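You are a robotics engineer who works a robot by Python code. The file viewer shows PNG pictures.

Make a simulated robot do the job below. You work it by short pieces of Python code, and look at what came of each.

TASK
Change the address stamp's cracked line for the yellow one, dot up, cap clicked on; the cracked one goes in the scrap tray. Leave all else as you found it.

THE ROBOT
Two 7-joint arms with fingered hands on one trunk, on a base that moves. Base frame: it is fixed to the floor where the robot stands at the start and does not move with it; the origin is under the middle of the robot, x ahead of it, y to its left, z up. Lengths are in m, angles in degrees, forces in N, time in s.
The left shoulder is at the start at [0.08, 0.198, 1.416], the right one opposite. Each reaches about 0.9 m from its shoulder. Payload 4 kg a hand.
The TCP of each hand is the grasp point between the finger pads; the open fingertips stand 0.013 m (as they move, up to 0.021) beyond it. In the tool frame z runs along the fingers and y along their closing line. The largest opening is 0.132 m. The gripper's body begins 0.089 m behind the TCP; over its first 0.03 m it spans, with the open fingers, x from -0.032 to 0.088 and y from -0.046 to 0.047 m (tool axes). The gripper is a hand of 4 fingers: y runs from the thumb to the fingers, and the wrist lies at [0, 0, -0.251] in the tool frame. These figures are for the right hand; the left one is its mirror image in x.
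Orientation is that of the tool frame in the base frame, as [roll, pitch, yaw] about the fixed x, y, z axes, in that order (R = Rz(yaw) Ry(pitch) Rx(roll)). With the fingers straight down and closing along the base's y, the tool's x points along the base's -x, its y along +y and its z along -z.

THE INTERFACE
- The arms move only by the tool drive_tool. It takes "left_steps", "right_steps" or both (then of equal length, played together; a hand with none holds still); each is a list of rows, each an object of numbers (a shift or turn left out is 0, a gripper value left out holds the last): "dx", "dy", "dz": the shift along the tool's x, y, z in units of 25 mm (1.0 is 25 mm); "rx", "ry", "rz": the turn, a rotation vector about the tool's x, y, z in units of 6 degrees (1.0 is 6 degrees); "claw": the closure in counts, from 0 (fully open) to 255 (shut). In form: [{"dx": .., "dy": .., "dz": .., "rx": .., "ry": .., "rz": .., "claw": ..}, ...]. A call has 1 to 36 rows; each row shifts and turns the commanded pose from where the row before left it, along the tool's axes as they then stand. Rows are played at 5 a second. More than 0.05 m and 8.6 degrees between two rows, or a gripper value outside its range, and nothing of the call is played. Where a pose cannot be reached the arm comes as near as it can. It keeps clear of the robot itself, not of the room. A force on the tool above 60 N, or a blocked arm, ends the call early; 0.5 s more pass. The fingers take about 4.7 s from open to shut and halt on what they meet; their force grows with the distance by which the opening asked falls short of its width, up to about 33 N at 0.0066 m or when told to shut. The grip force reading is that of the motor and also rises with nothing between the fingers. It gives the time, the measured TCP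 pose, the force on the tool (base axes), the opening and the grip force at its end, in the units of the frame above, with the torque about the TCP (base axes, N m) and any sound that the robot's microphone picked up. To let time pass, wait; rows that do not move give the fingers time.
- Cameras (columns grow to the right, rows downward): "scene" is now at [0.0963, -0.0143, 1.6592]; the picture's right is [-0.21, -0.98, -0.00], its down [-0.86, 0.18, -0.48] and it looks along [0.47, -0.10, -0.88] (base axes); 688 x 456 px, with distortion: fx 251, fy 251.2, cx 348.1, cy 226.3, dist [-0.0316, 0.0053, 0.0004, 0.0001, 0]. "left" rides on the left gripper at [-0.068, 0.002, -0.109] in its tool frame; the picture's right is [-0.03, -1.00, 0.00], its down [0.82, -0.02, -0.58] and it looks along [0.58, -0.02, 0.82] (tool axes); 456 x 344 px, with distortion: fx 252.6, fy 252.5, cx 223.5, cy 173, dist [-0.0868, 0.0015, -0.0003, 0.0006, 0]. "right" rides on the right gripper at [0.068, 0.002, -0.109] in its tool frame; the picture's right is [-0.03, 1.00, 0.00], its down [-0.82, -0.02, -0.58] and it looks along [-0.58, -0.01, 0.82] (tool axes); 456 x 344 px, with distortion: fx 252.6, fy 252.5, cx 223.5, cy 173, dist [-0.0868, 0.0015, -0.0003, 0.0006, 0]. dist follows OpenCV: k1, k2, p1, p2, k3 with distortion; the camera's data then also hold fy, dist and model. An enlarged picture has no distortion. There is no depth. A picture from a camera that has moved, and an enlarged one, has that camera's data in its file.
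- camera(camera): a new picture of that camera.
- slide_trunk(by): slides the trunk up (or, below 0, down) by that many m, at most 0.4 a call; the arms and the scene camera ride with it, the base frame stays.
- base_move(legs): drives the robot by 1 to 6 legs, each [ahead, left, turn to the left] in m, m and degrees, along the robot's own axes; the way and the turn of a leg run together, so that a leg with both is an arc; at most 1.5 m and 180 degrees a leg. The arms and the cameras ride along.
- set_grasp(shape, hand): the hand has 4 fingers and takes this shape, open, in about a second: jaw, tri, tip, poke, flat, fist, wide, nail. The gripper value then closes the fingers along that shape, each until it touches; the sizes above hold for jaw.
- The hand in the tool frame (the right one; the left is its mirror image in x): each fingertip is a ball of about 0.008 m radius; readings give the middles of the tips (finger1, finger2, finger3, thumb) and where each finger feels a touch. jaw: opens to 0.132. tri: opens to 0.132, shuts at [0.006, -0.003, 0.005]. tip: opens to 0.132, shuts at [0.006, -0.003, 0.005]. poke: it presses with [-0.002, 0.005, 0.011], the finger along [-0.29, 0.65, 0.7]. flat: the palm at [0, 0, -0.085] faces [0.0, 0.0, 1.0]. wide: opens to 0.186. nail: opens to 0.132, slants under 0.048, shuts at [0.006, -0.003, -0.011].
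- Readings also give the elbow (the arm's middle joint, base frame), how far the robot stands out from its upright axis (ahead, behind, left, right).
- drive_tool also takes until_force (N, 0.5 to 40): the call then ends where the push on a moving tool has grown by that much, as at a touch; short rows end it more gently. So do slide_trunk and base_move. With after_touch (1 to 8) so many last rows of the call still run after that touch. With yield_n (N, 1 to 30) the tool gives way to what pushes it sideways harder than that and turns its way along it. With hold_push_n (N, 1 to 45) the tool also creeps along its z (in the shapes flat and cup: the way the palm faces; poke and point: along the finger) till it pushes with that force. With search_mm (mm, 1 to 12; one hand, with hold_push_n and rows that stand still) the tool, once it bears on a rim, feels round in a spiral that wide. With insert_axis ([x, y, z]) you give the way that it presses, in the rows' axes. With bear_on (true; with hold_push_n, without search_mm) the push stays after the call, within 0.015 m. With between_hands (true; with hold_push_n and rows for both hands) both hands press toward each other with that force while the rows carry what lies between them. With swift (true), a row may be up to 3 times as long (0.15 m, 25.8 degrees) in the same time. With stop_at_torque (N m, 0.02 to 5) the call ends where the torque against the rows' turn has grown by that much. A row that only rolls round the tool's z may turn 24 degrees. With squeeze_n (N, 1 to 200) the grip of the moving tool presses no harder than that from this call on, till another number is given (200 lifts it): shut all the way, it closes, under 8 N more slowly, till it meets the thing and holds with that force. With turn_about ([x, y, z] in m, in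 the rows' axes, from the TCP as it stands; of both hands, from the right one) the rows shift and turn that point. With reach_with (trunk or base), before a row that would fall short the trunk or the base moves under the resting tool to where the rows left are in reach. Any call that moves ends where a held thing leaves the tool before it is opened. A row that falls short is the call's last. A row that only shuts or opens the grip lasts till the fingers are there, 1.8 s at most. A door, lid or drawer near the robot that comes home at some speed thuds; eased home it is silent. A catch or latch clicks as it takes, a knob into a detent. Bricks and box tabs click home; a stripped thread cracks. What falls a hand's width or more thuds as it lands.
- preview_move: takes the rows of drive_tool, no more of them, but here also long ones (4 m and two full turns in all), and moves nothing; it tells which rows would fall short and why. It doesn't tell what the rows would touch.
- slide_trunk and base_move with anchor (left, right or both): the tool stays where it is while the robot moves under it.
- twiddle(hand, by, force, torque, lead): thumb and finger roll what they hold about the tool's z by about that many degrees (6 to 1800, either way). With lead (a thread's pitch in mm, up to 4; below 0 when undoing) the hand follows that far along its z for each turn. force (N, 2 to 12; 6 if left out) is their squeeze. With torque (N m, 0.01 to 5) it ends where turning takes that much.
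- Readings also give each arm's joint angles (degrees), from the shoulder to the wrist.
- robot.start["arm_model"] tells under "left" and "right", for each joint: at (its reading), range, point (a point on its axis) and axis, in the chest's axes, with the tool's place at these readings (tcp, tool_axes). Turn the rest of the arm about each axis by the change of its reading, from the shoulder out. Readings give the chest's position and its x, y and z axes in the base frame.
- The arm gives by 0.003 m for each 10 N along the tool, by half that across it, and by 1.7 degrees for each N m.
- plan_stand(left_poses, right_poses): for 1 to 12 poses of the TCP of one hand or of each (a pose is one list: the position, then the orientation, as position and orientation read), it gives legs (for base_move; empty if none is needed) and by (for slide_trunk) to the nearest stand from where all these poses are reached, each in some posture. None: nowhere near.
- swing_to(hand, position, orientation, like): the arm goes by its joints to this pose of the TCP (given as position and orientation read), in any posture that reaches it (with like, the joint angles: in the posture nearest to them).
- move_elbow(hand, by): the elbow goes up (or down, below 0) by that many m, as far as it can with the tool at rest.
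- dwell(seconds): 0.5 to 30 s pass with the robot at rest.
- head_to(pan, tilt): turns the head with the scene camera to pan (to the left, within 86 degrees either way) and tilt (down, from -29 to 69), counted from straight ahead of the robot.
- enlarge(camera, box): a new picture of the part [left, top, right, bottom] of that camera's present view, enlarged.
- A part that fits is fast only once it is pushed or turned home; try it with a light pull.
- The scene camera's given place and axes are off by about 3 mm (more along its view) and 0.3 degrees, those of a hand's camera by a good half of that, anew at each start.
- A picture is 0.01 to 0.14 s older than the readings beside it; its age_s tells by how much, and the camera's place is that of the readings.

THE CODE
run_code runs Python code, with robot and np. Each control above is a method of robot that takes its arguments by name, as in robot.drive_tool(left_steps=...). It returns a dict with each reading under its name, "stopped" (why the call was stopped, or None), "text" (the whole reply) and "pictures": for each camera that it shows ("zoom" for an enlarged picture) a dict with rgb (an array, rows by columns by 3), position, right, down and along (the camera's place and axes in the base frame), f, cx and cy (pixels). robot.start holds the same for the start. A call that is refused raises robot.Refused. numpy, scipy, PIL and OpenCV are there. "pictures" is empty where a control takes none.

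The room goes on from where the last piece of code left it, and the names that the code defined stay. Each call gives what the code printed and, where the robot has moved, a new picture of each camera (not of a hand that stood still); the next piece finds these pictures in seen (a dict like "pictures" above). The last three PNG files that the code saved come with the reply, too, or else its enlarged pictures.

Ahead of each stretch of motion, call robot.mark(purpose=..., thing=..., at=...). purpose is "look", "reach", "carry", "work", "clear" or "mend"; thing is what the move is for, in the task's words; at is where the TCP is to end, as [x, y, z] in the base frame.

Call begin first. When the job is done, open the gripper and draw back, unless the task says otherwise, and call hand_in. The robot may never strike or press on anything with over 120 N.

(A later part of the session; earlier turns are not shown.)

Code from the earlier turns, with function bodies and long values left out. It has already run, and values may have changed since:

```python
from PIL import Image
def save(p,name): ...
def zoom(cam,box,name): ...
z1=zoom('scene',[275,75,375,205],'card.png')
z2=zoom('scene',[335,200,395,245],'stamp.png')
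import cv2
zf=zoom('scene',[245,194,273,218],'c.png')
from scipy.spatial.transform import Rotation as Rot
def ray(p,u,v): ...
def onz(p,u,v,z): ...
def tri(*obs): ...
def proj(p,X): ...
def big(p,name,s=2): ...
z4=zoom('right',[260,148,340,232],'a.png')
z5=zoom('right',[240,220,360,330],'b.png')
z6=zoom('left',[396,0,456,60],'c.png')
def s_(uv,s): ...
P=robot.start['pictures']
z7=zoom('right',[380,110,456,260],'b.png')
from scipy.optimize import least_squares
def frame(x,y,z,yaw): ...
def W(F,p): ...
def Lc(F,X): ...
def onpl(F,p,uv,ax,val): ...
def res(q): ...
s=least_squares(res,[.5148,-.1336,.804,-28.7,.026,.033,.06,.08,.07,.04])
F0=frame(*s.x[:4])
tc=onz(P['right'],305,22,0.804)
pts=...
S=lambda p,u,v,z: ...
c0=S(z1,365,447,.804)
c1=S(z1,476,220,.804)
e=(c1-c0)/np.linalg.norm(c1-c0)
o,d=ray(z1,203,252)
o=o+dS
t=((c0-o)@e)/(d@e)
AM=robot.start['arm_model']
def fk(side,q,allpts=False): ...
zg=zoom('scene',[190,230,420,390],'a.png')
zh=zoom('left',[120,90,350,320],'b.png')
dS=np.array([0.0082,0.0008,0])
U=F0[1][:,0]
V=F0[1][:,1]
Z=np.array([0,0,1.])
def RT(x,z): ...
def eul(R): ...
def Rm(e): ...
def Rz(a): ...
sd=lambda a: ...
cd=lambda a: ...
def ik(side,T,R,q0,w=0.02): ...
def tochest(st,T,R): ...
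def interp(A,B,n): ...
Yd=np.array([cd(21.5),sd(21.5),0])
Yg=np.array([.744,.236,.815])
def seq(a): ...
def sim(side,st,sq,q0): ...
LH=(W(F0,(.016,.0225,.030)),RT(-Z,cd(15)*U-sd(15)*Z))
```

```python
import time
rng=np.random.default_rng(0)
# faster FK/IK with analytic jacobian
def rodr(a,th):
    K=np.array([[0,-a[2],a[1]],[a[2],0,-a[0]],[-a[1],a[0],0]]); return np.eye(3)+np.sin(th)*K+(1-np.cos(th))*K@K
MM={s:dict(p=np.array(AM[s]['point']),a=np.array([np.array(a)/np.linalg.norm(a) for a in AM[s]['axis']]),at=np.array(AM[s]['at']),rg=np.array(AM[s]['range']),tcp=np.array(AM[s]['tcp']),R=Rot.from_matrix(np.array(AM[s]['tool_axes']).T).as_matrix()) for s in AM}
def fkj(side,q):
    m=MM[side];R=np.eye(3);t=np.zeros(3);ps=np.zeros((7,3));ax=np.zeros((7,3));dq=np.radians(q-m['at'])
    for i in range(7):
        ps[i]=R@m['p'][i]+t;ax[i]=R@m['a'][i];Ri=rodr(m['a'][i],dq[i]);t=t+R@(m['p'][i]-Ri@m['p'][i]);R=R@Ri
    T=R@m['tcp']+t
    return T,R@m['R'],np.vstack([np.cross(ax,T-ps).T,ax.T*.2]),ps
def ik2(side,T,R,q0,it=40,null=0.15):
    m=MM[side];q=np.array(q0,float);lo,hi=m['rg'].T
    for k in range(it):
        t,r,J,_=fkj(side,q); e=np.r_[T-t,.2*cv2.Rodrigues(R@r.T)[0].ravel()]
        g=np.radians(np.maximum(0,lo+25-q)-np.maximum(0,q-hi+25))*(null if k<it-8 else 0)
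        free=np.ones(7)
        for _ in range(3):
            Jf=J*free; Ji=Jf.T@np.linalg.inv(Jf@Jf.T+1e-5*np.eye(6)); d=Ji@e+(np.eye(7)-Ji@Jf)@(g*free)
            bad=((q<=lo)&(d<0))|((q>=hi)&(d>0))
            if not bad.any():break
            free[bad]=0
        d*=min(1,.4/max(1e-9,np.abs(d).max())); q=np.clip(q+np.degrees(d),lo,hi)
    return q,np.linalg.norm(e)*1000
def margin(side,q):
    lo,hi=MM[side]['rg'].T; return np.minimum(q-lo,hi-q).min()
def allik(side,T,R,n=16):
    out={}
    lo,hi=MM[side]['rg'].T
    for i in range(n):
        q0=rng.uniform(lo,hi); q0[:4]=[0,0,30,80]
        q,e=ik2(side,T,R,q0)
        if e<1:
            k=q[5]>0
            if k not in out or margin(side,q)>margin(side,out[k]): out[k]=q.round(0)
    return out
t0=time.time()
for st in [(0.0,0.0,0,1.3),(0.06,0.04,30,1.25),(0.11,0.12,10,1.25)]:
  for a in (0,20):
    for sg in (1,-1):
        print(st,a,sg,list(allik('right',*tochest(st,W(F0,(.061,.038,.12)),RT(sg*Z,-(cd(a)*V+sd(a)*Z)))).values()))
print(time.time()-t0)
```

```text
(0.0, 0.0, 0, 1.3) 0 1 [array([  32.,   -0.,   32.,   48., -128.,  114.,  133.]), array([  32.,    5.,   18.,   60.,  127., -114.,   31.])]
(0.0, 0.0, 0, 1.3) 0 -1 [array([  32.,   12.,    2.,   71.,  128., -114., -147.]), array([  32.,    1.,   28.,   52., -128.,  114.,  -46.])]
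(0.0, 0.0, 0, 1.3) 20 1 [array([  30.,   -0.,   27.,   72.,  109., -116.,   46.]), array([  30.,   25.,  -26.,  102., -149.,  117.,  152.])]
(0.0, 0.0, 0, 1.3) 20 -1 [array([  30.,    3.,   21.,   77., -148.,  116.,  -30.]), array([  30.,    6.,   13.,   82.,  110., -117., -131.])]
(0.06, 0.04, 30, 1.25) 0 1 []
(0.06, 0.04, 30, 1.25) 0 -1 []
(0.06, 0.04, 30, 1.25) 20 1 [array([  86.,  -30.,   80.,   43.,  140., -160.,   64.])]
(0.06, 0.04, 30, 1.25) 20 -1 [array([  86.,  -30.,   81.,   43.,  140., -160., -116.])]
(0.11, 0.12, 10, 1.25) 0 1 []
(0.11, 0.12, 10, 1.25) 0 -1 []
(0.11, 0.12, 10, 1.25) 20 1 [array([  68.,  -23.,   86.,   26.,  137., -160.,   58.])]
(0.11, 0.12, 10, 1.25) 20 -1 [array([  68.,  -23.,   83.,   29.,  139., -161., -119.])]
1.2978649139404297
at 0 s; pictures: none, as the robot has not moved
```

```python
last=dict(robot.start)
def pose(side): return np.array(last[side+'_position'],float),Rm(last[side+'_orientation'])
def claw(w): return float(np.clip(255*(1-w/0.132),0,255))
def torows(A,poses,claws=None):
    rows=[]
    for i,B in enumerate(poses):
        d=A[1].T@(B[0]-A[0])/0.025; r=np.degrees(Rot.from_matrix(A[1].T@B[1]).as_rotvec())/6
        row=dict(dx=d[0],dy=d[1],dz=d[2],rx=r[0],ry=r[1],rz=r[2]); row={k:float(v) for k,v in row.items()}
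        if claws is not None:
            c=claws[i] if np.ndim(claws) else claws
            if c is not None: row['claw']=float(c)
        rows.append(row);A=B
    return rows
def bez(pts,t):
    p=[np.array(x,float) for x in pts]
    while len(p)>1: p=[a+(b-a)*t for a,b in zip(p[:-1],p[1:])]
    return p[0]
def ease(t,k=.25):
    t=np.clip(t,0,1); v=1/(1-k)
    return v*t*t/(2*k) if t<k else (1-v*(1-t)**2/(2*k) if t>1-k else v*(t-k/2))
def curve(A,B,n,via=(),rspan=(0,1)):
    rv=Rot.from_matrix(B[1]@A[1].T).as_rotvec(); out=[]
    for i in range(1,n+1):
        s=ease(i/n); r=ease((i/n-rspan[0])/(rspan[1]-rspan[0]))
        out.append((bez([A[0],*via,B[0]],s),Rot.from_rotvec(rv*r).as_matrix()@A[1]))
    return out
def upd(r,show=True):
    last.update({k:v for k,v in r.items()})
    if show: print(r['text'])
    return r
def drive(**k): return upd(robot.drive_tool(**k))
def tipz(w): return 0.013-(0.072-np.sqrt(0.072**2-(w/2+.008-.041)**2))
RL=RT(-Z,cd(9)*U-sd(9)*Z)
LH=(W(F0,(.028,.0225,.031))-RL[:,2]*tipz(.045),RL)
Lpre=(LH[0]-RL[:,2]*.055,RL)
RC=RT(V,-(cd(20)*Z+sd(20)*V))
CG=(W(F0,(.0362,.012,.068))-RC@np.array([.018,0,tipz(.07)]),RC)
Cpre=(CG[0]+Z*.05,RC)
Lp=curve(pose('left'),Lpre,18,via=[Lpre[0]-RL[:,2]*.05+Z*.02],rspan=(0,.9))
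Rp=curve(pose('right'),Cpre,18,via=[Cpre[0]+Z*.05])
lr=torows(pose('left'),Lp,claw(.075)); rr=torows(pose('right'),Rp,claw(.088))
l2=torows(Lpre,[LH,LH],[claw(.075),claw(.04)]); r2=torows(Cpre,[Cpre,CG])
print(robot.preview_move(left_steps=lr+l2,right_steps=rr+r2)['text'])
def sim2(side,st,poses,q0,every=3):
    q=np.array(q0,float)
    for i,(T,R) in enumerate(poses):
        q,e=ik2(side,*tochest(st,T,R),q,it=20)
        if i%every==0 or i==len(poses)-1 or e>1: print(i,q.round(0),round(e,1))
    return q
st0=(0,0,0,1.415)
sim2('left',st0,Lp+[LH],AM['left']['at']);sim2('right',st0,Rp+[CG],AM['right']['at'])
```

```text
every row is in reach
left fingertips at the last pose, as now bent (base frame): [[0.56, -0.099, 0.854], [0.555, -0.097, 0.818], [0.484, -0.227, 0.818], [0.489, -0.229, 0.854]]
right fingertips at the last pose, as now bent (base frame): [[0.474, -0.128, 0.88], [0.49, -0.098, 0.892], [0.62, -0.169, 0.892], [0.604, -0.199, 0.88]]
0 [ -22.    5.   14.   91.  124.  142. -124.] 0.0
3 [ -29.   -0.    9.  101.  136.  120. -106.] 0.0
6 [-40.  -6.   1. 106. 144.  83. -82.] 0.0
9 [-49.  -9.  -2.  98. 134.  48. -54.] 0.0
12 [-52.  -5.  -3.  77.  78.  28.   8.] 0.0
15 [-51.   0.  -2.  60.  38.  36.  41.] 0.0
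18 [-47.  15.  -3.  39.  24.  40.  53.] 0.0
0 [ 14. -42.  77.  81. 115. 154.  11.] 0.0
3 [  9. -36.  75.  74. 124. 146.  15.] 0.0
6 [  4. -23.  66.  69. 134. 136.  15.] 0.0
9 [  2. -14.  57.  66. 144. 128.  10.] 0.0
12 [  2.  -6.  45.  68. 152. 122.   0.] 0.0
15 [  4.   0.  34.  72. 157. 120. -10.] 0.0
18 [  4.   6.  19.  74. 162. 111.  -9.] 0.0
at 0 s; pictures: scene
```

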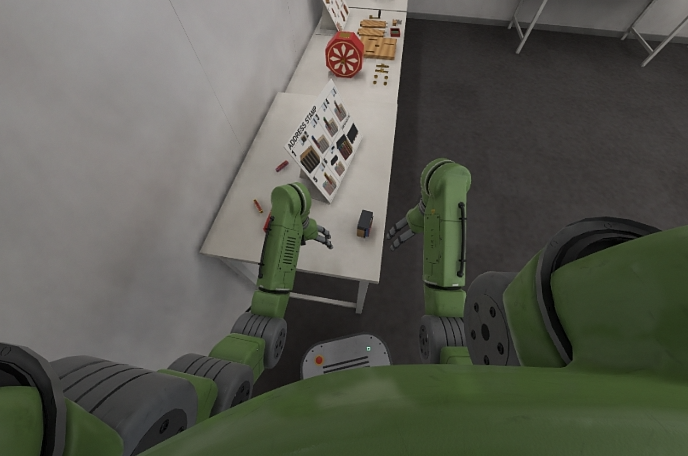

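```python
RC=RT(V,-(cd(14)*Z+sd(14)*V))
CG=(W(F0,(.0362,.012,.068))-RC@np.array([.018,0,tipz(.07)]),RC)
Cpre=(CG[0]+Z*.04,RC)
Lp=curve(pose('left'),Lpre,18,via=[Lpre[0]-RL[:,2]*.03+Z*.02],rspan=(0,.9))
Rp=curve(pose('right'),Cpre,18,via=[Cpre[0]+Z*.05])
lr=torows(pose('left'),Lp,claw(.075)); rr=torows(pose('right'),Rp,claw(.088))
robot.mark(purpose='reach',thing='address stamp and its cap',at=CG[0].tolist())
r=drive(left_steps=lr,right_steps=rr)
print(Lpre[0],eul(RL),Cpre[0],eul(RC))
```

```text
time_s: 4.6
left_position: [0.4698, -0.1354, 0.8457]
left_orientation: [178.9, 80.8, 150.8]
left_ft_force: [0.8, -0.2, 0.2]
left_torque: [-0.02, 0.01, 0.0]
left_gripper_width: 0.0749
left_finger_force: 0.1
left_shape: jaw
left_fingertips: [[-0.018, 0.0446, 0.0047], [0.0176, 0.0452, 0.005], [0.0175, -0.0451, 0.0054], [-0.0177, -0.046, 0.005]]
left_joint angles: [-51.8, 6.9, -14.8, 66.4, 40.0, 36.4, 39.6]
left_elbow: [0.0996, 0.1725, 1.0753]
right_position: [0.5483, -0.1481, 0.9295]
right_orientation: [-179.8, 14.2, -118.8]
right_ft_force: [0.6, -0.2, -0.2]
right_torque: [0.03, 0.02, 0.01]
right_gripper_width: 0.0849
right_finger_force: 0.1
right_shape: jaw
right_fingertips: [[0.0178, 0.0499, 0.0054], [-0.018, 0.0504, 0.006], [-0.0185, -0.0505, 0.0056], [0.0176, -0.0517, 0.0048]]
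right_joint angles: [0.5, -1.3, 40.4, 64.2, 152.4, 118.4, -9.6]
right_elbow: [0.2095, -0.1989, 1.1392]
left joints allow a turn about the tool's z of: [210.0, -130.0]
right joints allow a turn about the tool's z of: [180.0, -160.0]
trunk travel left (down, up): [-0.826, 0.014]
robot x, y, heading: [-0.0003, -0.0007, 0.1]
stands out: [0.62, 0.275, 0.292, 0.275]
chest position: [0.0034, -0.0018, 1.4143]
chest axes: [[1.0, 0.0, -0.0017], [0.0, 1.0, 0.0006], [0.0017, -0.0006, 1.0]]
head pan, tilt: [-12.0, 61.3]
[ 0.47   -0.1349  0.8453] [180.      81.     151.4104] [ 0.5473 -0.1488  0.9287] [-180.       14.     -118.5896]
at 5 s; pictures: scene, right, left
```

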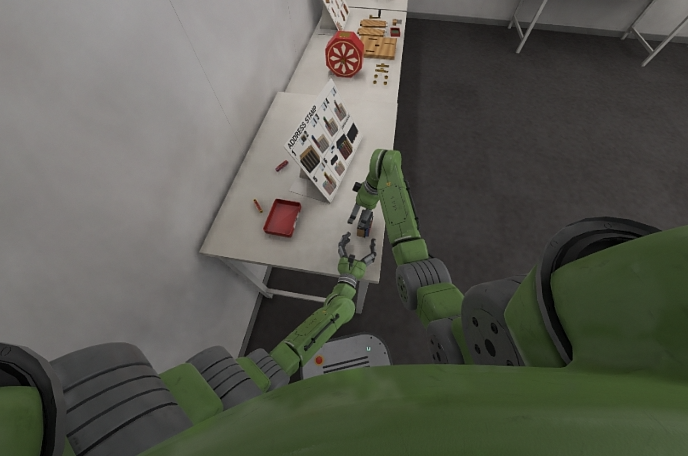

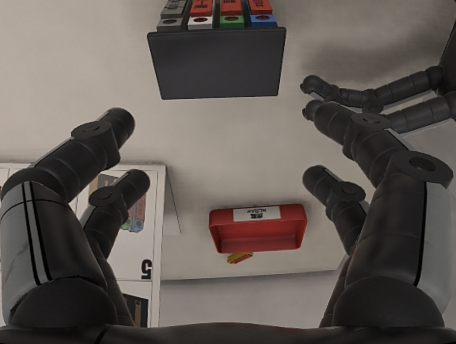

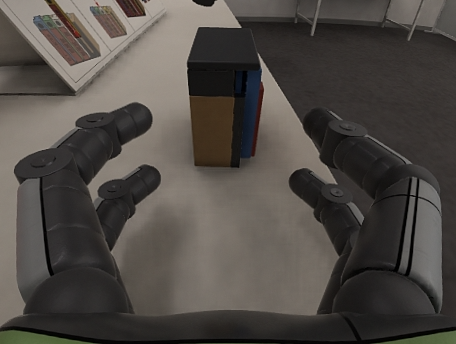

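```python
tipz=lambda w:0.005
y1=zoom('left',[160,20,300,175],'a.png'); big(y1,'a.png',3)
y2=zoom('right',[135,0,300,110],'b.png'); big(y2,'b.png',3)
y3=zoom('scene',[320,190,400,285],'c.png'); big(y3,'c.png',2)
```

```text
at 5 s; pictures: a.png, b.png, c.png
```

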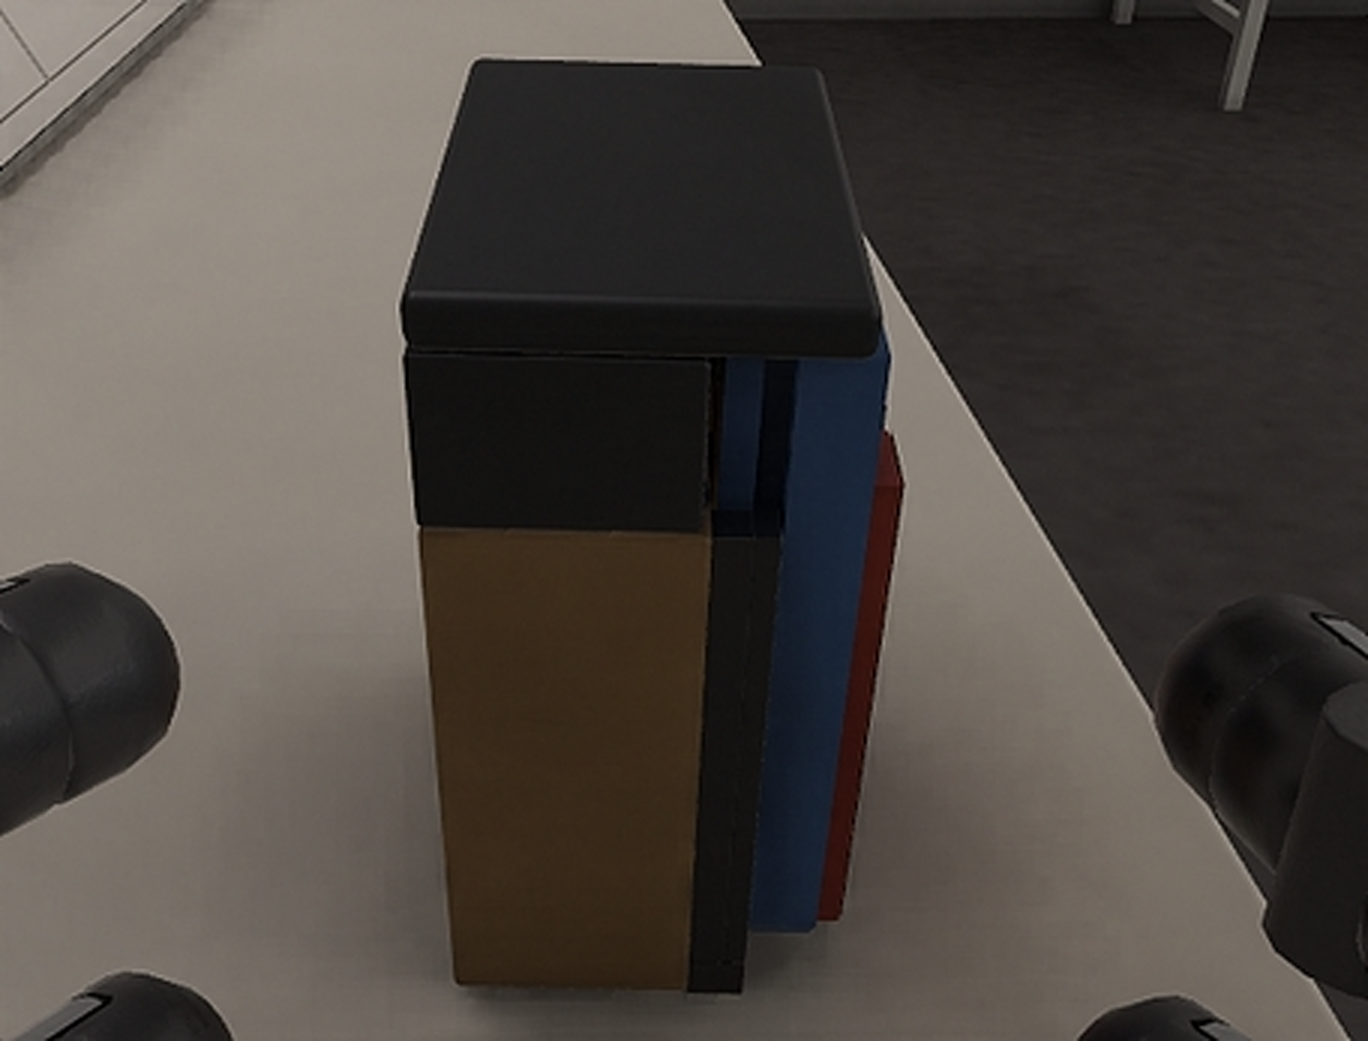

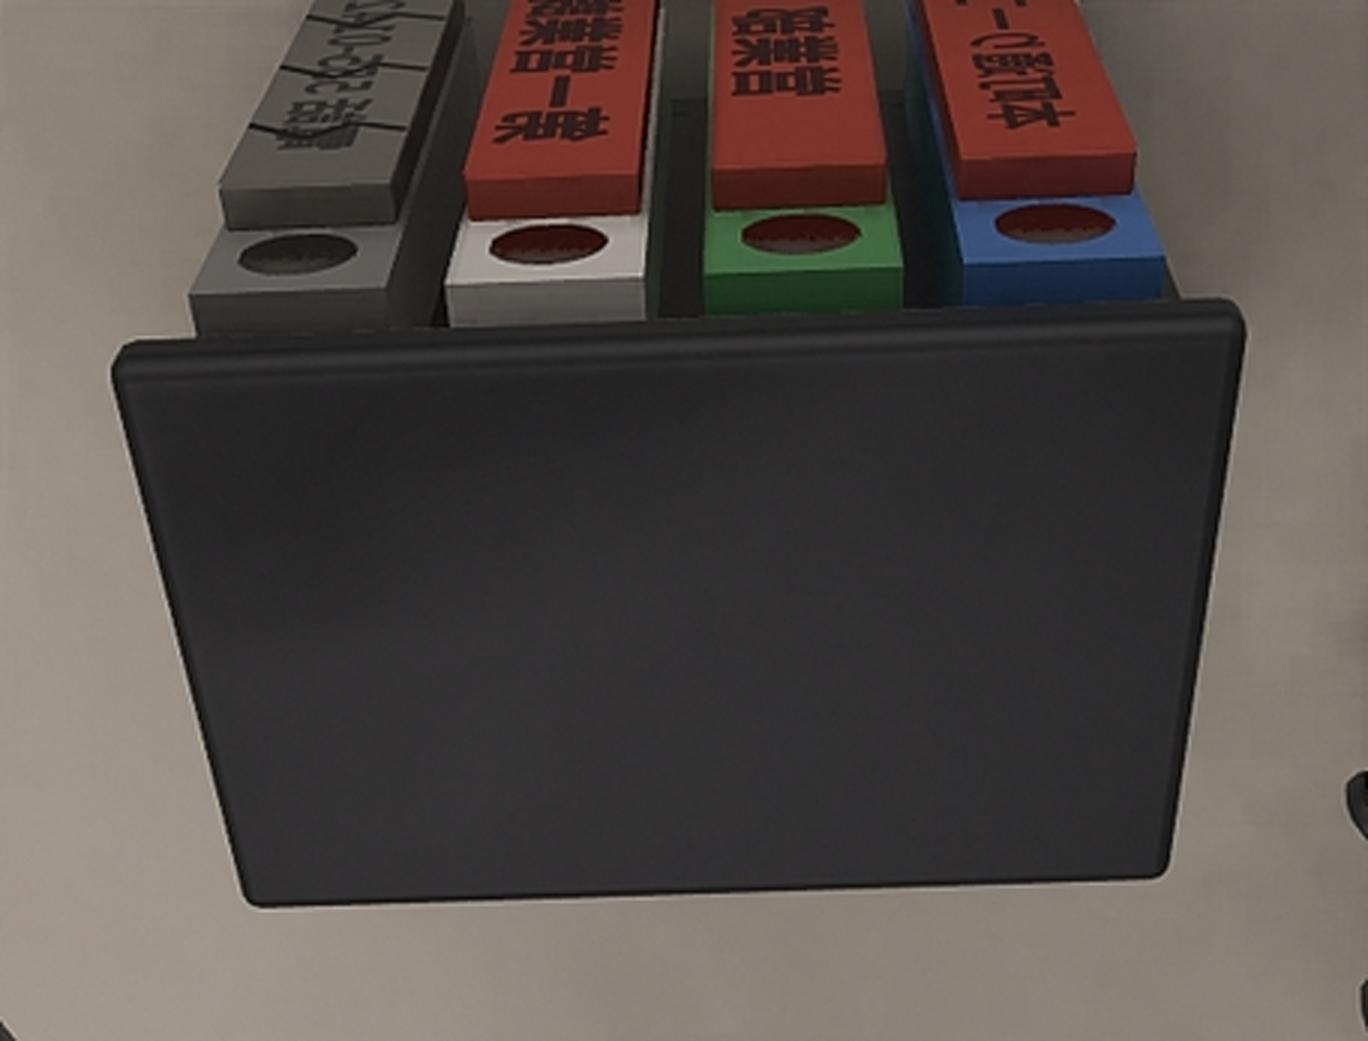

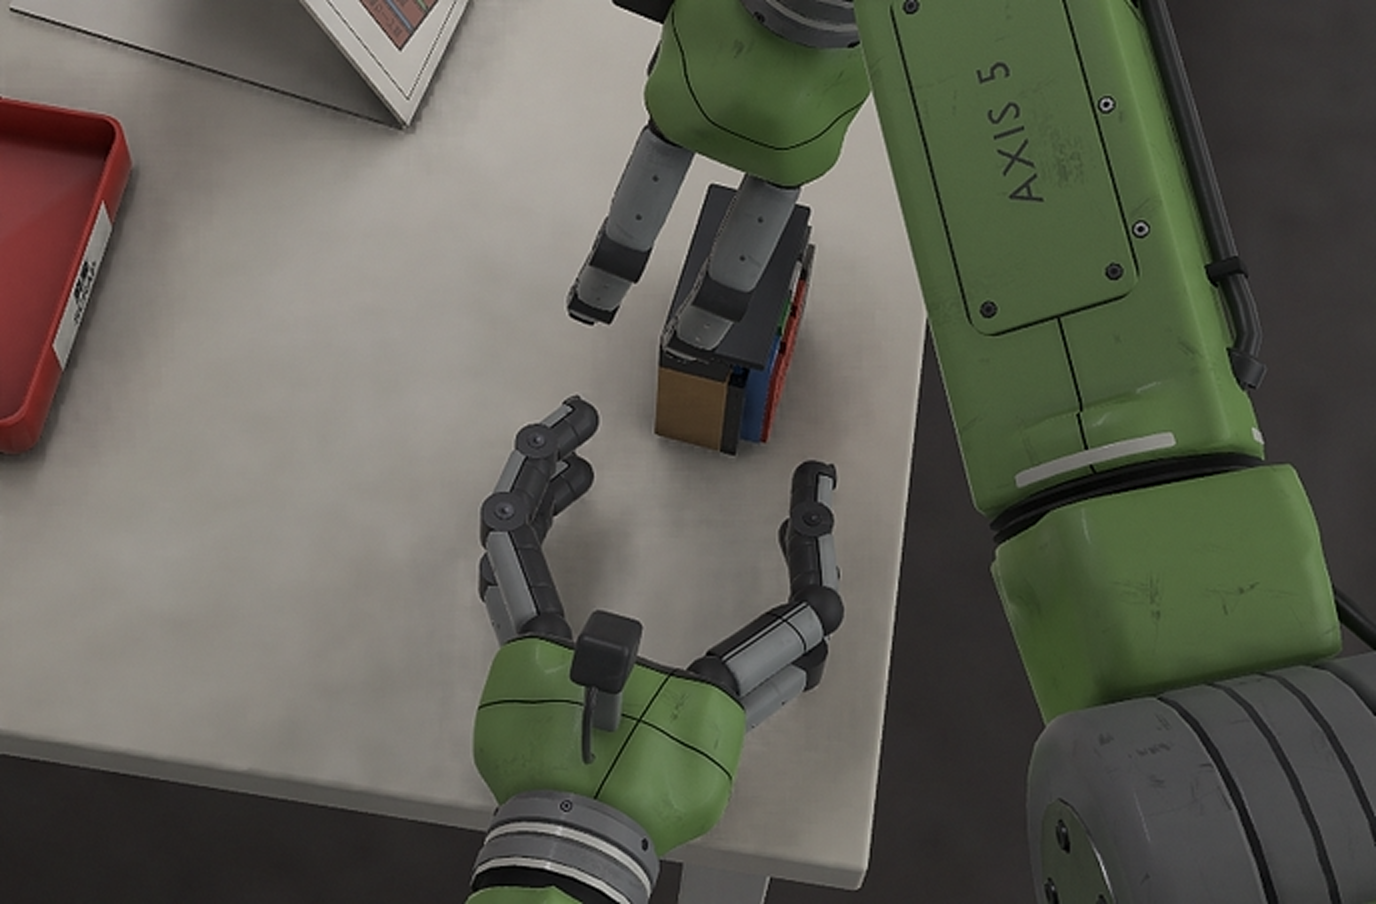

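```python
y4=zoom('right',[200,195,315,275],'a.png'); Image.fromarray(cv2.resize(y4['rgb'][::-1,::-1],None,fx=2,fy=2,interpolation=cv2.INTER_CUBIC)).save('a.png')
y5=zoom('scene',[240,180,320,245],'b.png'); big(y5,'b.png',2)
y6=zoom('scene',[245,194,273,218],'c.png'); big(y6,'c.png',2)
```

```text
at 5 s; pictures: a.png, b.png, c.png
```

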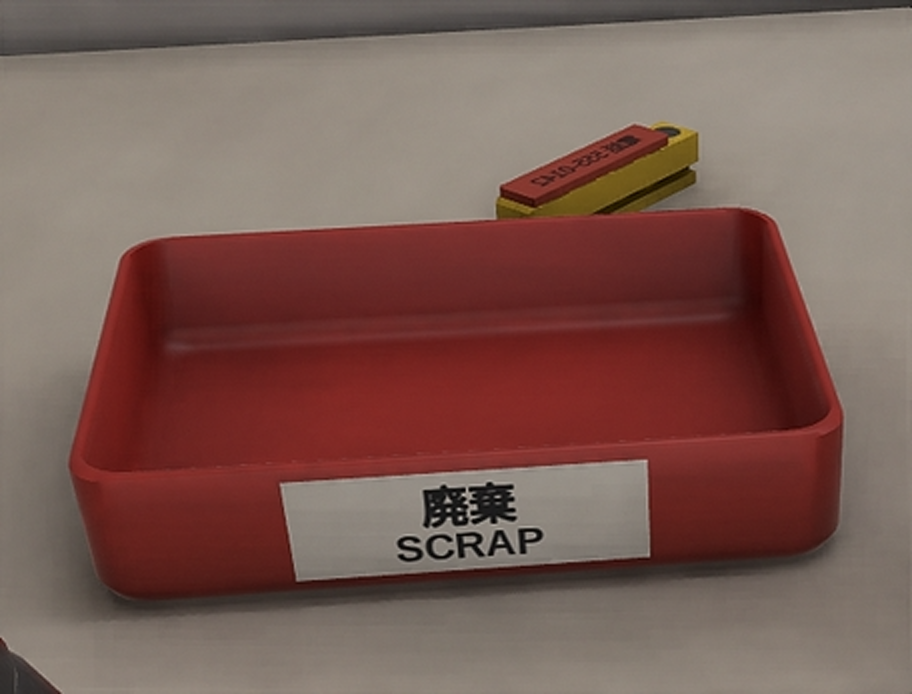

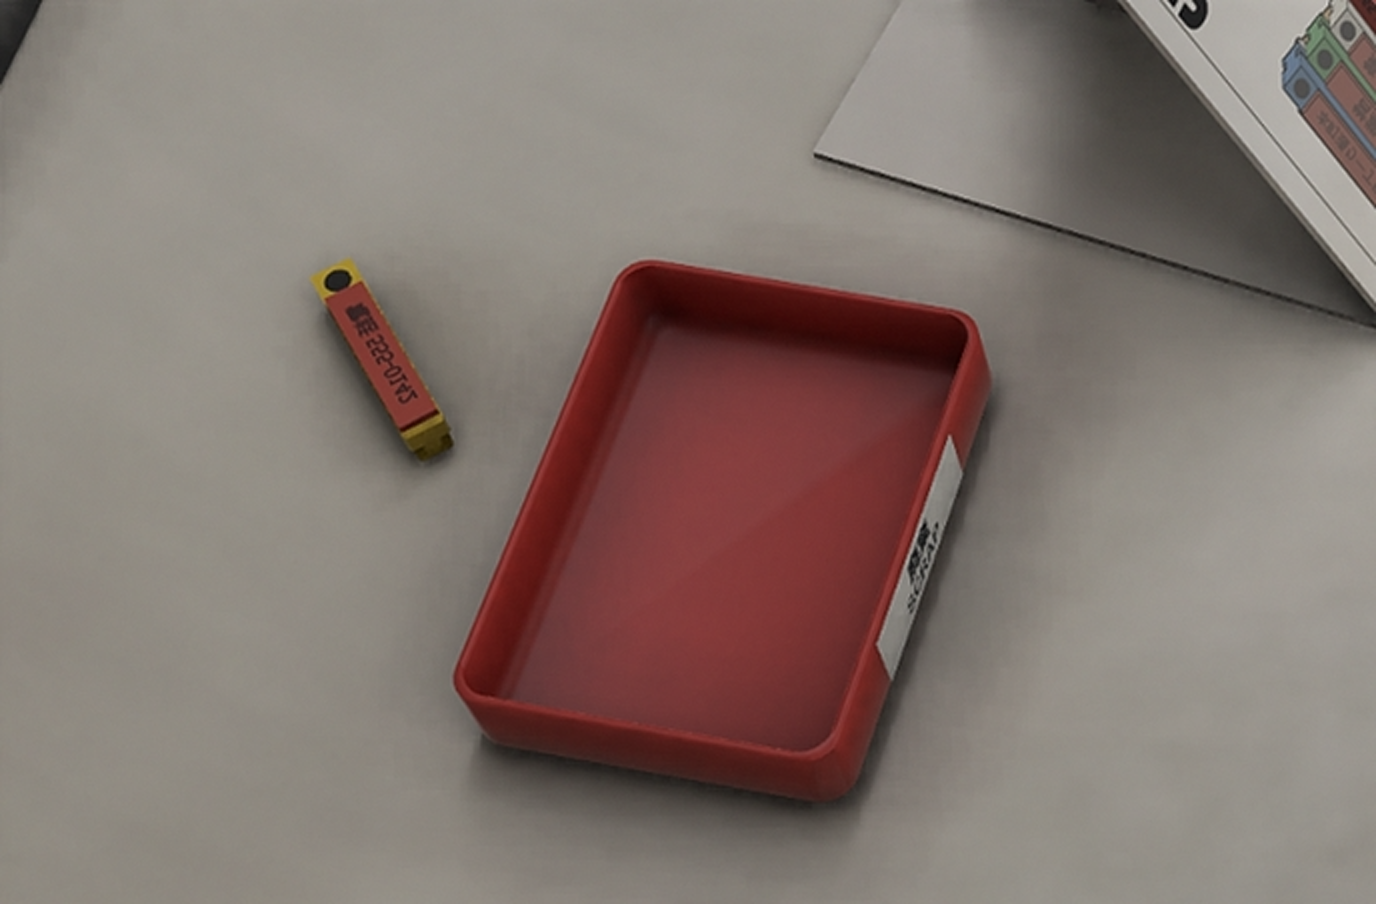

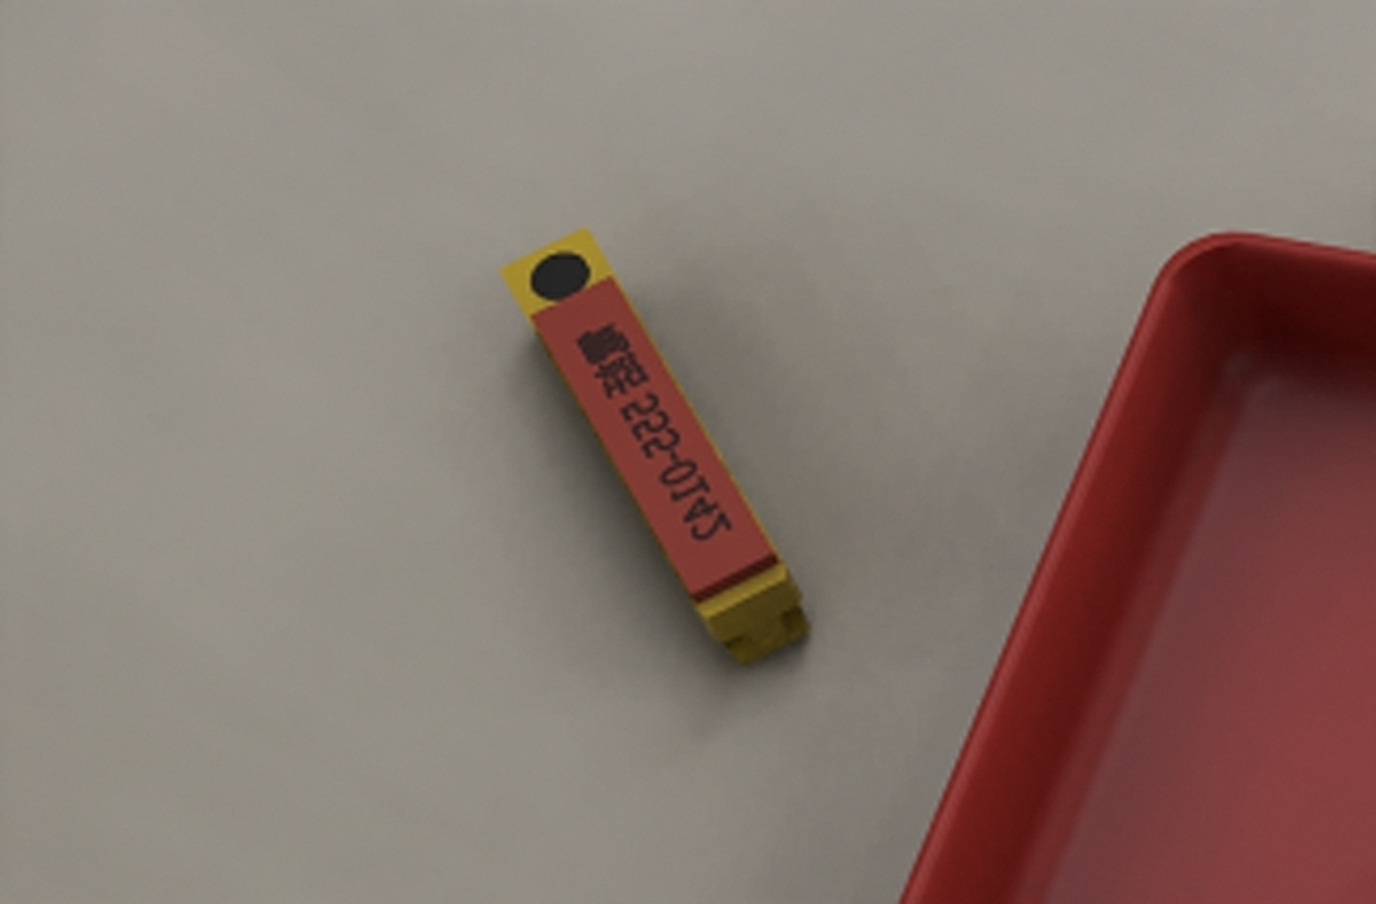

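```python
from types import SimpleNamespace as NS
D0=dict(wd=26.7,wr=32.9,h=57.2,L=72.4,p=16.8,lw=13.3,vf=42.3,vr=45,lb=7.5,lt=72.5,rw=12.4,rt=60,rb=9,H=77.8,cw=40)
def corr(p,c):
    q=dict(p); B=np.stack([p['right'],p['down'],p['along']],1); B=Rot.from_matrix(B).as_matrix()
    q['position']=np.array(p['position'])+B@np.array(c[:3])/1000
    B=B@Rot.from_rotvec(np.radians(c[3:6])).as_matrix(); q['right'],q['down'],q['along']=B.T; return q
def lu(d,i): return d.L/2+(i-1.5)*d.p
def LT(i,s): return lambda d:(lu(d,i)+s*d.lw/2,d.vf,d.lt)
def LB(i,s): return lambda d:(lu(d,i)+s*d.lw/2,d.vf,d.lb)
def RTp(i,s): return lambda d:(lu(d,i)+s*d.rw/2,d.vr,d.rt)
def RB(i,s): return lambda d:(lu(d,i)+s*d.rw/2,d.vr,d.rb)
OBS=[]
OBS.append((z4,'right',3,[(lambda d:(0,0,0),(851,175)),(lambda d:(0,d.wr,0),(638,71)),(lambda d:(0,d.wd,0),(680,93)),(lambda d:(0,0,d.h),(1003,457)),(lambda d:(0,d.wd,d.h),(808,369)),
 (LT(0,-1),(703,431)),(LT(0,1),(630,518)),(LT(1,-1),(613,545)),(LT(1,1),(537,625)),(LT(2,-1),(519,651)),(LT(2,1),(448,730)),(LT(3,-1),(430,754)),(LT(3,1),(364,826)),
 (RTp(0,-1),(657,360)),(RTp(0,1),(585,437)),(RB(0,-1),(547,100)),(RB(0,1),(490,170)),(RB(3,1),(267,461)),(RB(3,-1),(317,398)),(RTp(3,1),(330,741)),(RTp(3,-1),(391,672))]))
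OBS.append((z6,'left',2,[(lambda d:(0,0,0),(571,380)),(lambda d:(0,d.wr,0),(769,578)),(lambda d:(0,d.wd,0),(735,541))]))
OBS.append((y1,'left',3,[(lambda d:(0,0,0),(455,984)),(lambda d:(0,d.wr,0),(743,993)),(lambda d:(0,d.wd,0),(687,992)),(lambda d:(0,0,d.h),(419,527)),(lambda d:(0,d.wd,d.h),(711,535)),(lambda d:(0,d.wr,d.h),(781,537)),
 (LB(0,-1),(814,933)),(RB(0,-1),(839,921)),(RTp(0,-1),(904,484)),(LT(0,-1),(891,355))]))
OBS.append((y2,'right',3,[(LT(3,1),(189,295)),(LT(3,-1),(385,288)),(LT(2,1),(444,285)),(LT(2,-1),(644,276)),(LT(1,1),(704,274)),(LT(1,-1),(903,266)),(LT(0,1),(962,264)),(LT(0,-1),(1163,256)),
 (RTp(3,1),(219,189)),(RTp(3,-1),(391,182)),(RTp(2,1),(464,179)),(RTp(2,-1),(640,172)),(RTp(1,1),(713,169)),(RTp(1,-1),(886,162)),(RTp(0,1),(960,159)),(RTp(0,-1),(1137,152))]))
def ba(OBS,D0,pose0):
    ks=list(D0); n=len(ks)
    def unpack(x):
        return NS(**dict(zip(ks,x[:n]))),frame(x[n]/1000,x[n+1]/1000,x[n+2]/1000,x[n+3]),dict(left=x[n+4:n+10],right=x[n+10:n+16]),x[n+16:].reshape(-1,6)
    def f(x):
        d,F,C,E=unpack(x); r=[]
        for (p,cam,s,ob),e in zip(OBS,E):
            q=corr(corr(p,C[cam]),e)
            X=W(F,np.array([g(d) for g,_ in ob])/1000); uv=np.array([s_(u,s) for _,u in ob])
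            r+=list(((proj(q,X)-uv)/p['f']/0.0008).ravel())
        for c in C.values(): r+=list(c/np.array([1.7,1.7,2.5,.17,.17,.17]))
        for e in E: r+=list(e/np.array([.4,.4,.4,.1,.1,.1]))
        return np.array(r)
    s=least_squares(f,np.r_[list(D0.values()),pose0,np.zeros(12+6*len(OBS))],loss='soft_l1')
    return (*unpack(s.x),s)
d,F1,CC,E,s=ba(OBS,D0,[514.4,-133.5,803.8,-28.6])
print({k:round(v,2) for k,v in vars(d).items()}); print(F1[0],s.x[len(D0)+3],CC,E,sep='\n'); print(np.sqrt(np.mean(s.fun**2)))
y1c=corr(y1,CC['left']); y2c=corr(y2,CC['right'])
for uv in [(403,292),(878,300),(405,348),(880,357),(708,360),(700,530)]: print(1000*onpl(F1,y1c,s_(uv,3),0,0))
for uv in [(248,908),(1166,878),(113,372),(1246,330)]: print(1000*onpl(F1,y2c,s_(uv,3),2,.0775))
```

```text
{'wd': np.float64(26.8), 'wr': np.float64(33.17), 'h': np.float64(57.36), 'L': np.float64(73.19), 'p': np.float64(16.9), 'lw': np.float64(12.99), 'vf': np.float64(41.78), 'vr': np.float64(44.36), 'lb': np.float64(5.28), 'lt': np.float64(72.22), 'rw': np.float64(11.92), 'rt': np.float64(60.22), 'rb': np.float64(6.72), 'H': np.float64(79.4), 'cw': np.float64(41.95)}
[ 0.5154 -0.1352  0.8015]
-28.50681969655142
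{'left': array([-0.9749,  0.0624, -0.0958, -0.0149,  0.0093, -0.0431]), 'right': array([ 0.1541,  0.2314,  1.3122,  0.0727, -0.2925,  0.0434])}
[[-0.1266 -0.0785  0.0463  0.0136 -0.0262 -0.0261]
 [ 0.0309 -0.0028 -0.0798  0.006   0.0339  0.0055]
 [-0.0791  0.0062  0.0772 -0.0112 -0.0301 -0.0204]
 [ 0.1367  0.0921 -0.0163  0.0097 -0.0264  0.0433]]
0.604727518754855
[ 0.      0.3713 78.3206]
[-0.     39.5554 78.7018]
[ 0.      0.1721 73.7282]
[ 0.     40.3088 74.0308]
[ 0.     25.7908 73.3937]
[ 0.     25.858  57.8746]
[73.2507 -0.6526 77.5   ]
[ 0.0323 -0.4636 77.5   ]
[73.2129 39.1763 77.5   ]
[ 0.0899 39.168  77.5   ]
at 5 s; pictures: none, as the robot has not moved
```

```python
U=F1[1][:,0];V=F1[1][:,1]
RL=RT(-Z,cd(9)*U-sd(9)*Z)
LH=(W(F1,(.028,.0222,.0315))-RL[:,2]*.005,RL)
ps=curve(pose('left'),LH,7)+[LH]*3
cl=[claw(.058)]*7+[claw(.036)]*3
robot.mark(purpose='reach',thing='address stamp body',at=LH[0].tolist())
r=drive(left_steps=torows(pose('left'),ps,cl),squeeze_n=30)
print(LH[0])
y3=zoom('scene',[330,195,400,275],'c.png'); big(y3,'c.png',2)
```

```text
time_s: 8.0
left_position: [0.5254, -0.1657, 0.8329]
left_orientation: [-179.2, 81.0, 151.9]
left_ft_force: [-0.5, -0.4, 0.1]
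left_mean force: [-0.03, 0.27, 0.13]
left_torque: [0.04, 0.04, 0.0]
left_gripper_width: 0.0413
left_finger_force: 25.6
left_shape: jaw
left_fingertips: [[-0.0184, 0.0271, 0.0039], [0.0184, 0.0277, 0.0032], [0.0181, -0.0273, 0.0042], [-0.0177, -0.027, 0.0041]]
left_touch: [[-0.0177, 0.022, 0.0036], [0.018, 0.022, 0.0041], [0.0181, -0.0225, 0.0049], [-0.0175, -0.0225, 0.004]]
left_joint angles: [-47.1, 23.8, -16.1, 41.2, 20.9, 41.9, 55.6]
left_elbow: [0.1656, 0.1057, 1.0993]
right_position: [0.5475, -0.1492, 0.9288]
right_orientation: [-179.9, 14.2, -118.8]
right_ft_force: [0.4, 0.8, -0.1]
right_mean force: [-0.11, -0.2, 0.1]
right_torque: [-0.02, -0.02, -0.01]
right_gripper_width: 0.0849
right_finger_force: 0.0
right_shape: jaw
right_fingertips: [[0.0178, 0.0499, 0.0054], [-0.018, 0.0504, 0.006], [-0.0185, -0.0505, 0.0056], [0.0176, -0.0517, 0.0048]]
right_joint angles: [0.5, -1.3, 40.1, 64.1, 152.7, 117.9, -9.5]
right_elbow: [0.2088, -0.198, 1.1385]
left joints allow a turn about the tool's z of: [230.0, -110.0]
trunk travel left (down, up): [-0.826, 0.014]
robot x, y, heading: [-0.0003, -0.0007, 0.1]
stands out: [0.62, 0.275, 0.293, 0.275]
chest position: [0.0026, -0.0013, 1.4151]
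chest axes: [[1.0, 0.0, -0.002], [0.0, 1.0, 0.0008], [0.002, -0.0008, 1.0]]
head pan, tilt: [-12.0, 61.3]
[ 0.5251 -0.1657  0.8338]
at 8 s; pictures: scene, left, c.png
```

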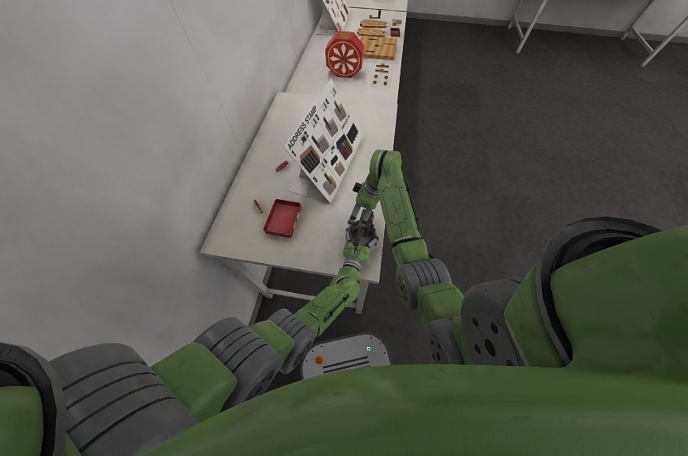

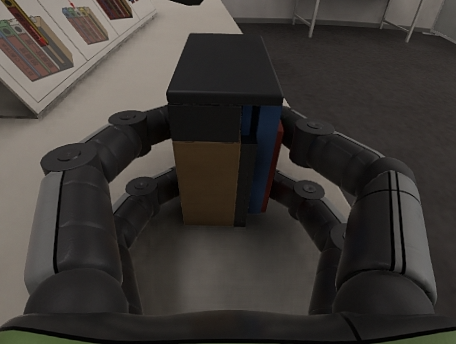

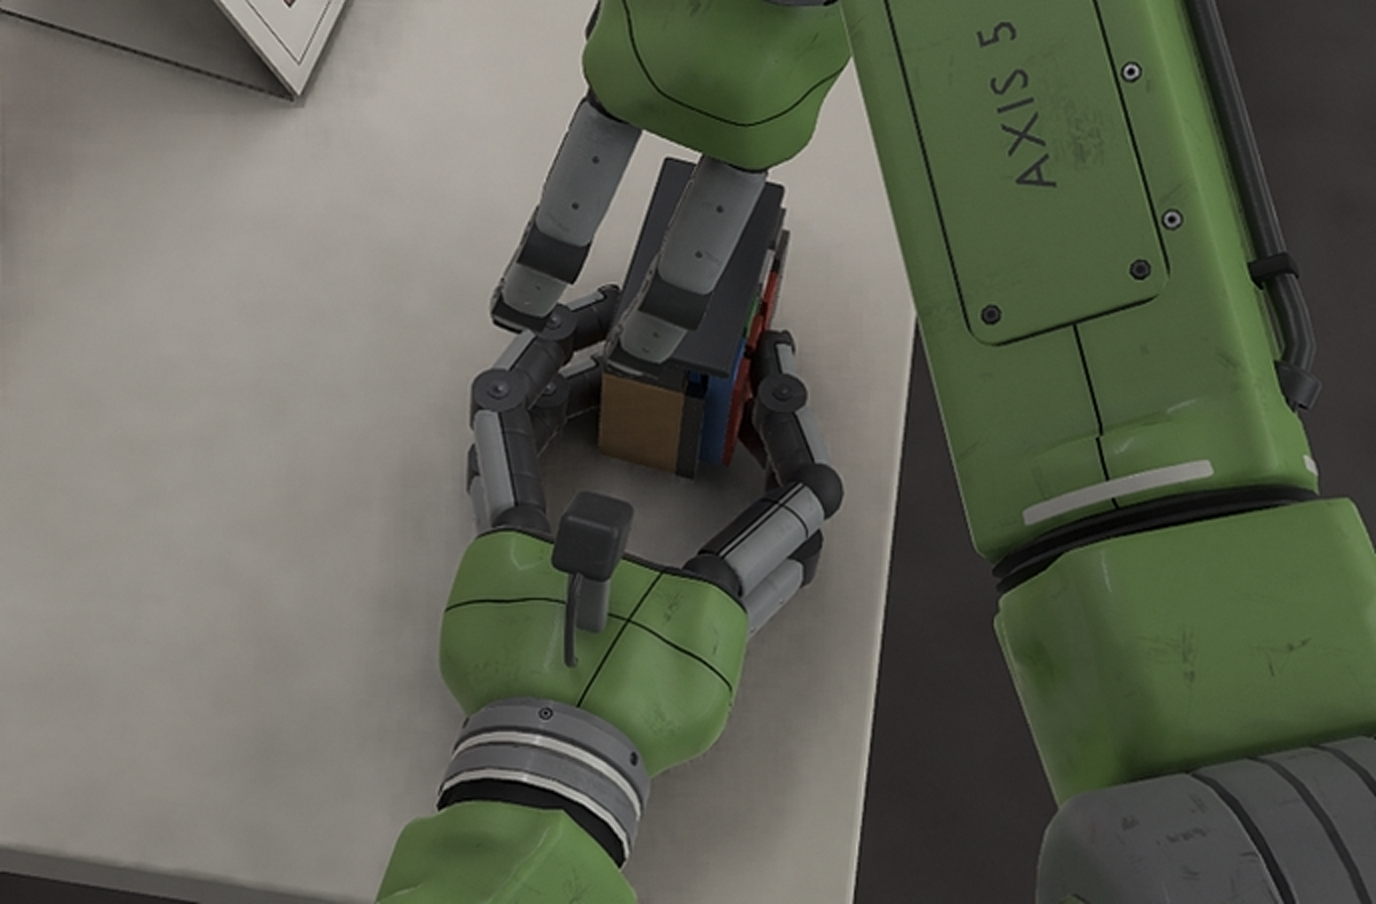

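```python
y2b=zoom('right',[135,0,300,110],'b.png')
g=lambda p:cv2.cvtColor(p['rgb'],cv2.COLOR_RGB2GRAY).astype(np.float32)
m=cv2.matchTemplate(g(y2b),g(y2)[60:130,30:220],cv2.TM_CCOEFF_NORMED); loc=cv2.minMaxLoc(m); print(loc, y2['f'])
sh=np.array(loc[3])-[30,60]
assert np.abs(sh).max()<10
RC=RT(V,-(cd(17)*Z+sd(17)*V))
CG=(W(F1,(.0366,.012,.0695))-RC@np.array([.018,0,.0045]),RC)
ps=curve(pose('right'),CG,6)
robot.mark(purpose='reach',thing='cap',at=CG[0].tolist())
r=drive(right_steps=torows(pose('right'),ps),until_force=4)
print(CG[0])
```

```text
(-0.49749869108200073, 0.9557194709777832, (102, 155), (14, 56)) 659.7
Traceback (most recent call last):
  File "code16", line 6, in <module>
    assert np.abs(sh).max()<10
           ^^^^^^^^^^^^^^^^^^^
AssertionError
at 8 s; pictures: b.png
```

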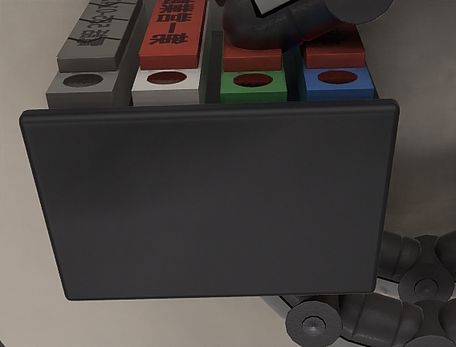

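```python
big(y2b,'b.png',3)
y1b=zoom('left',[140,25,310,235],'a.png'); big(y1b,'a.png',3)
print(y2['position'],y2b['position'],y2['along'],y2b['along'])
```

```text
[ 0.5004 -0.2285  1.0184] [ 0.4999 -0.2301  1.0169] [ 0.3795  0.6577 -0.6507] [ 0.3791  0.6593 -0.6493]
at 8 s; pictures: b.png, a.png
```

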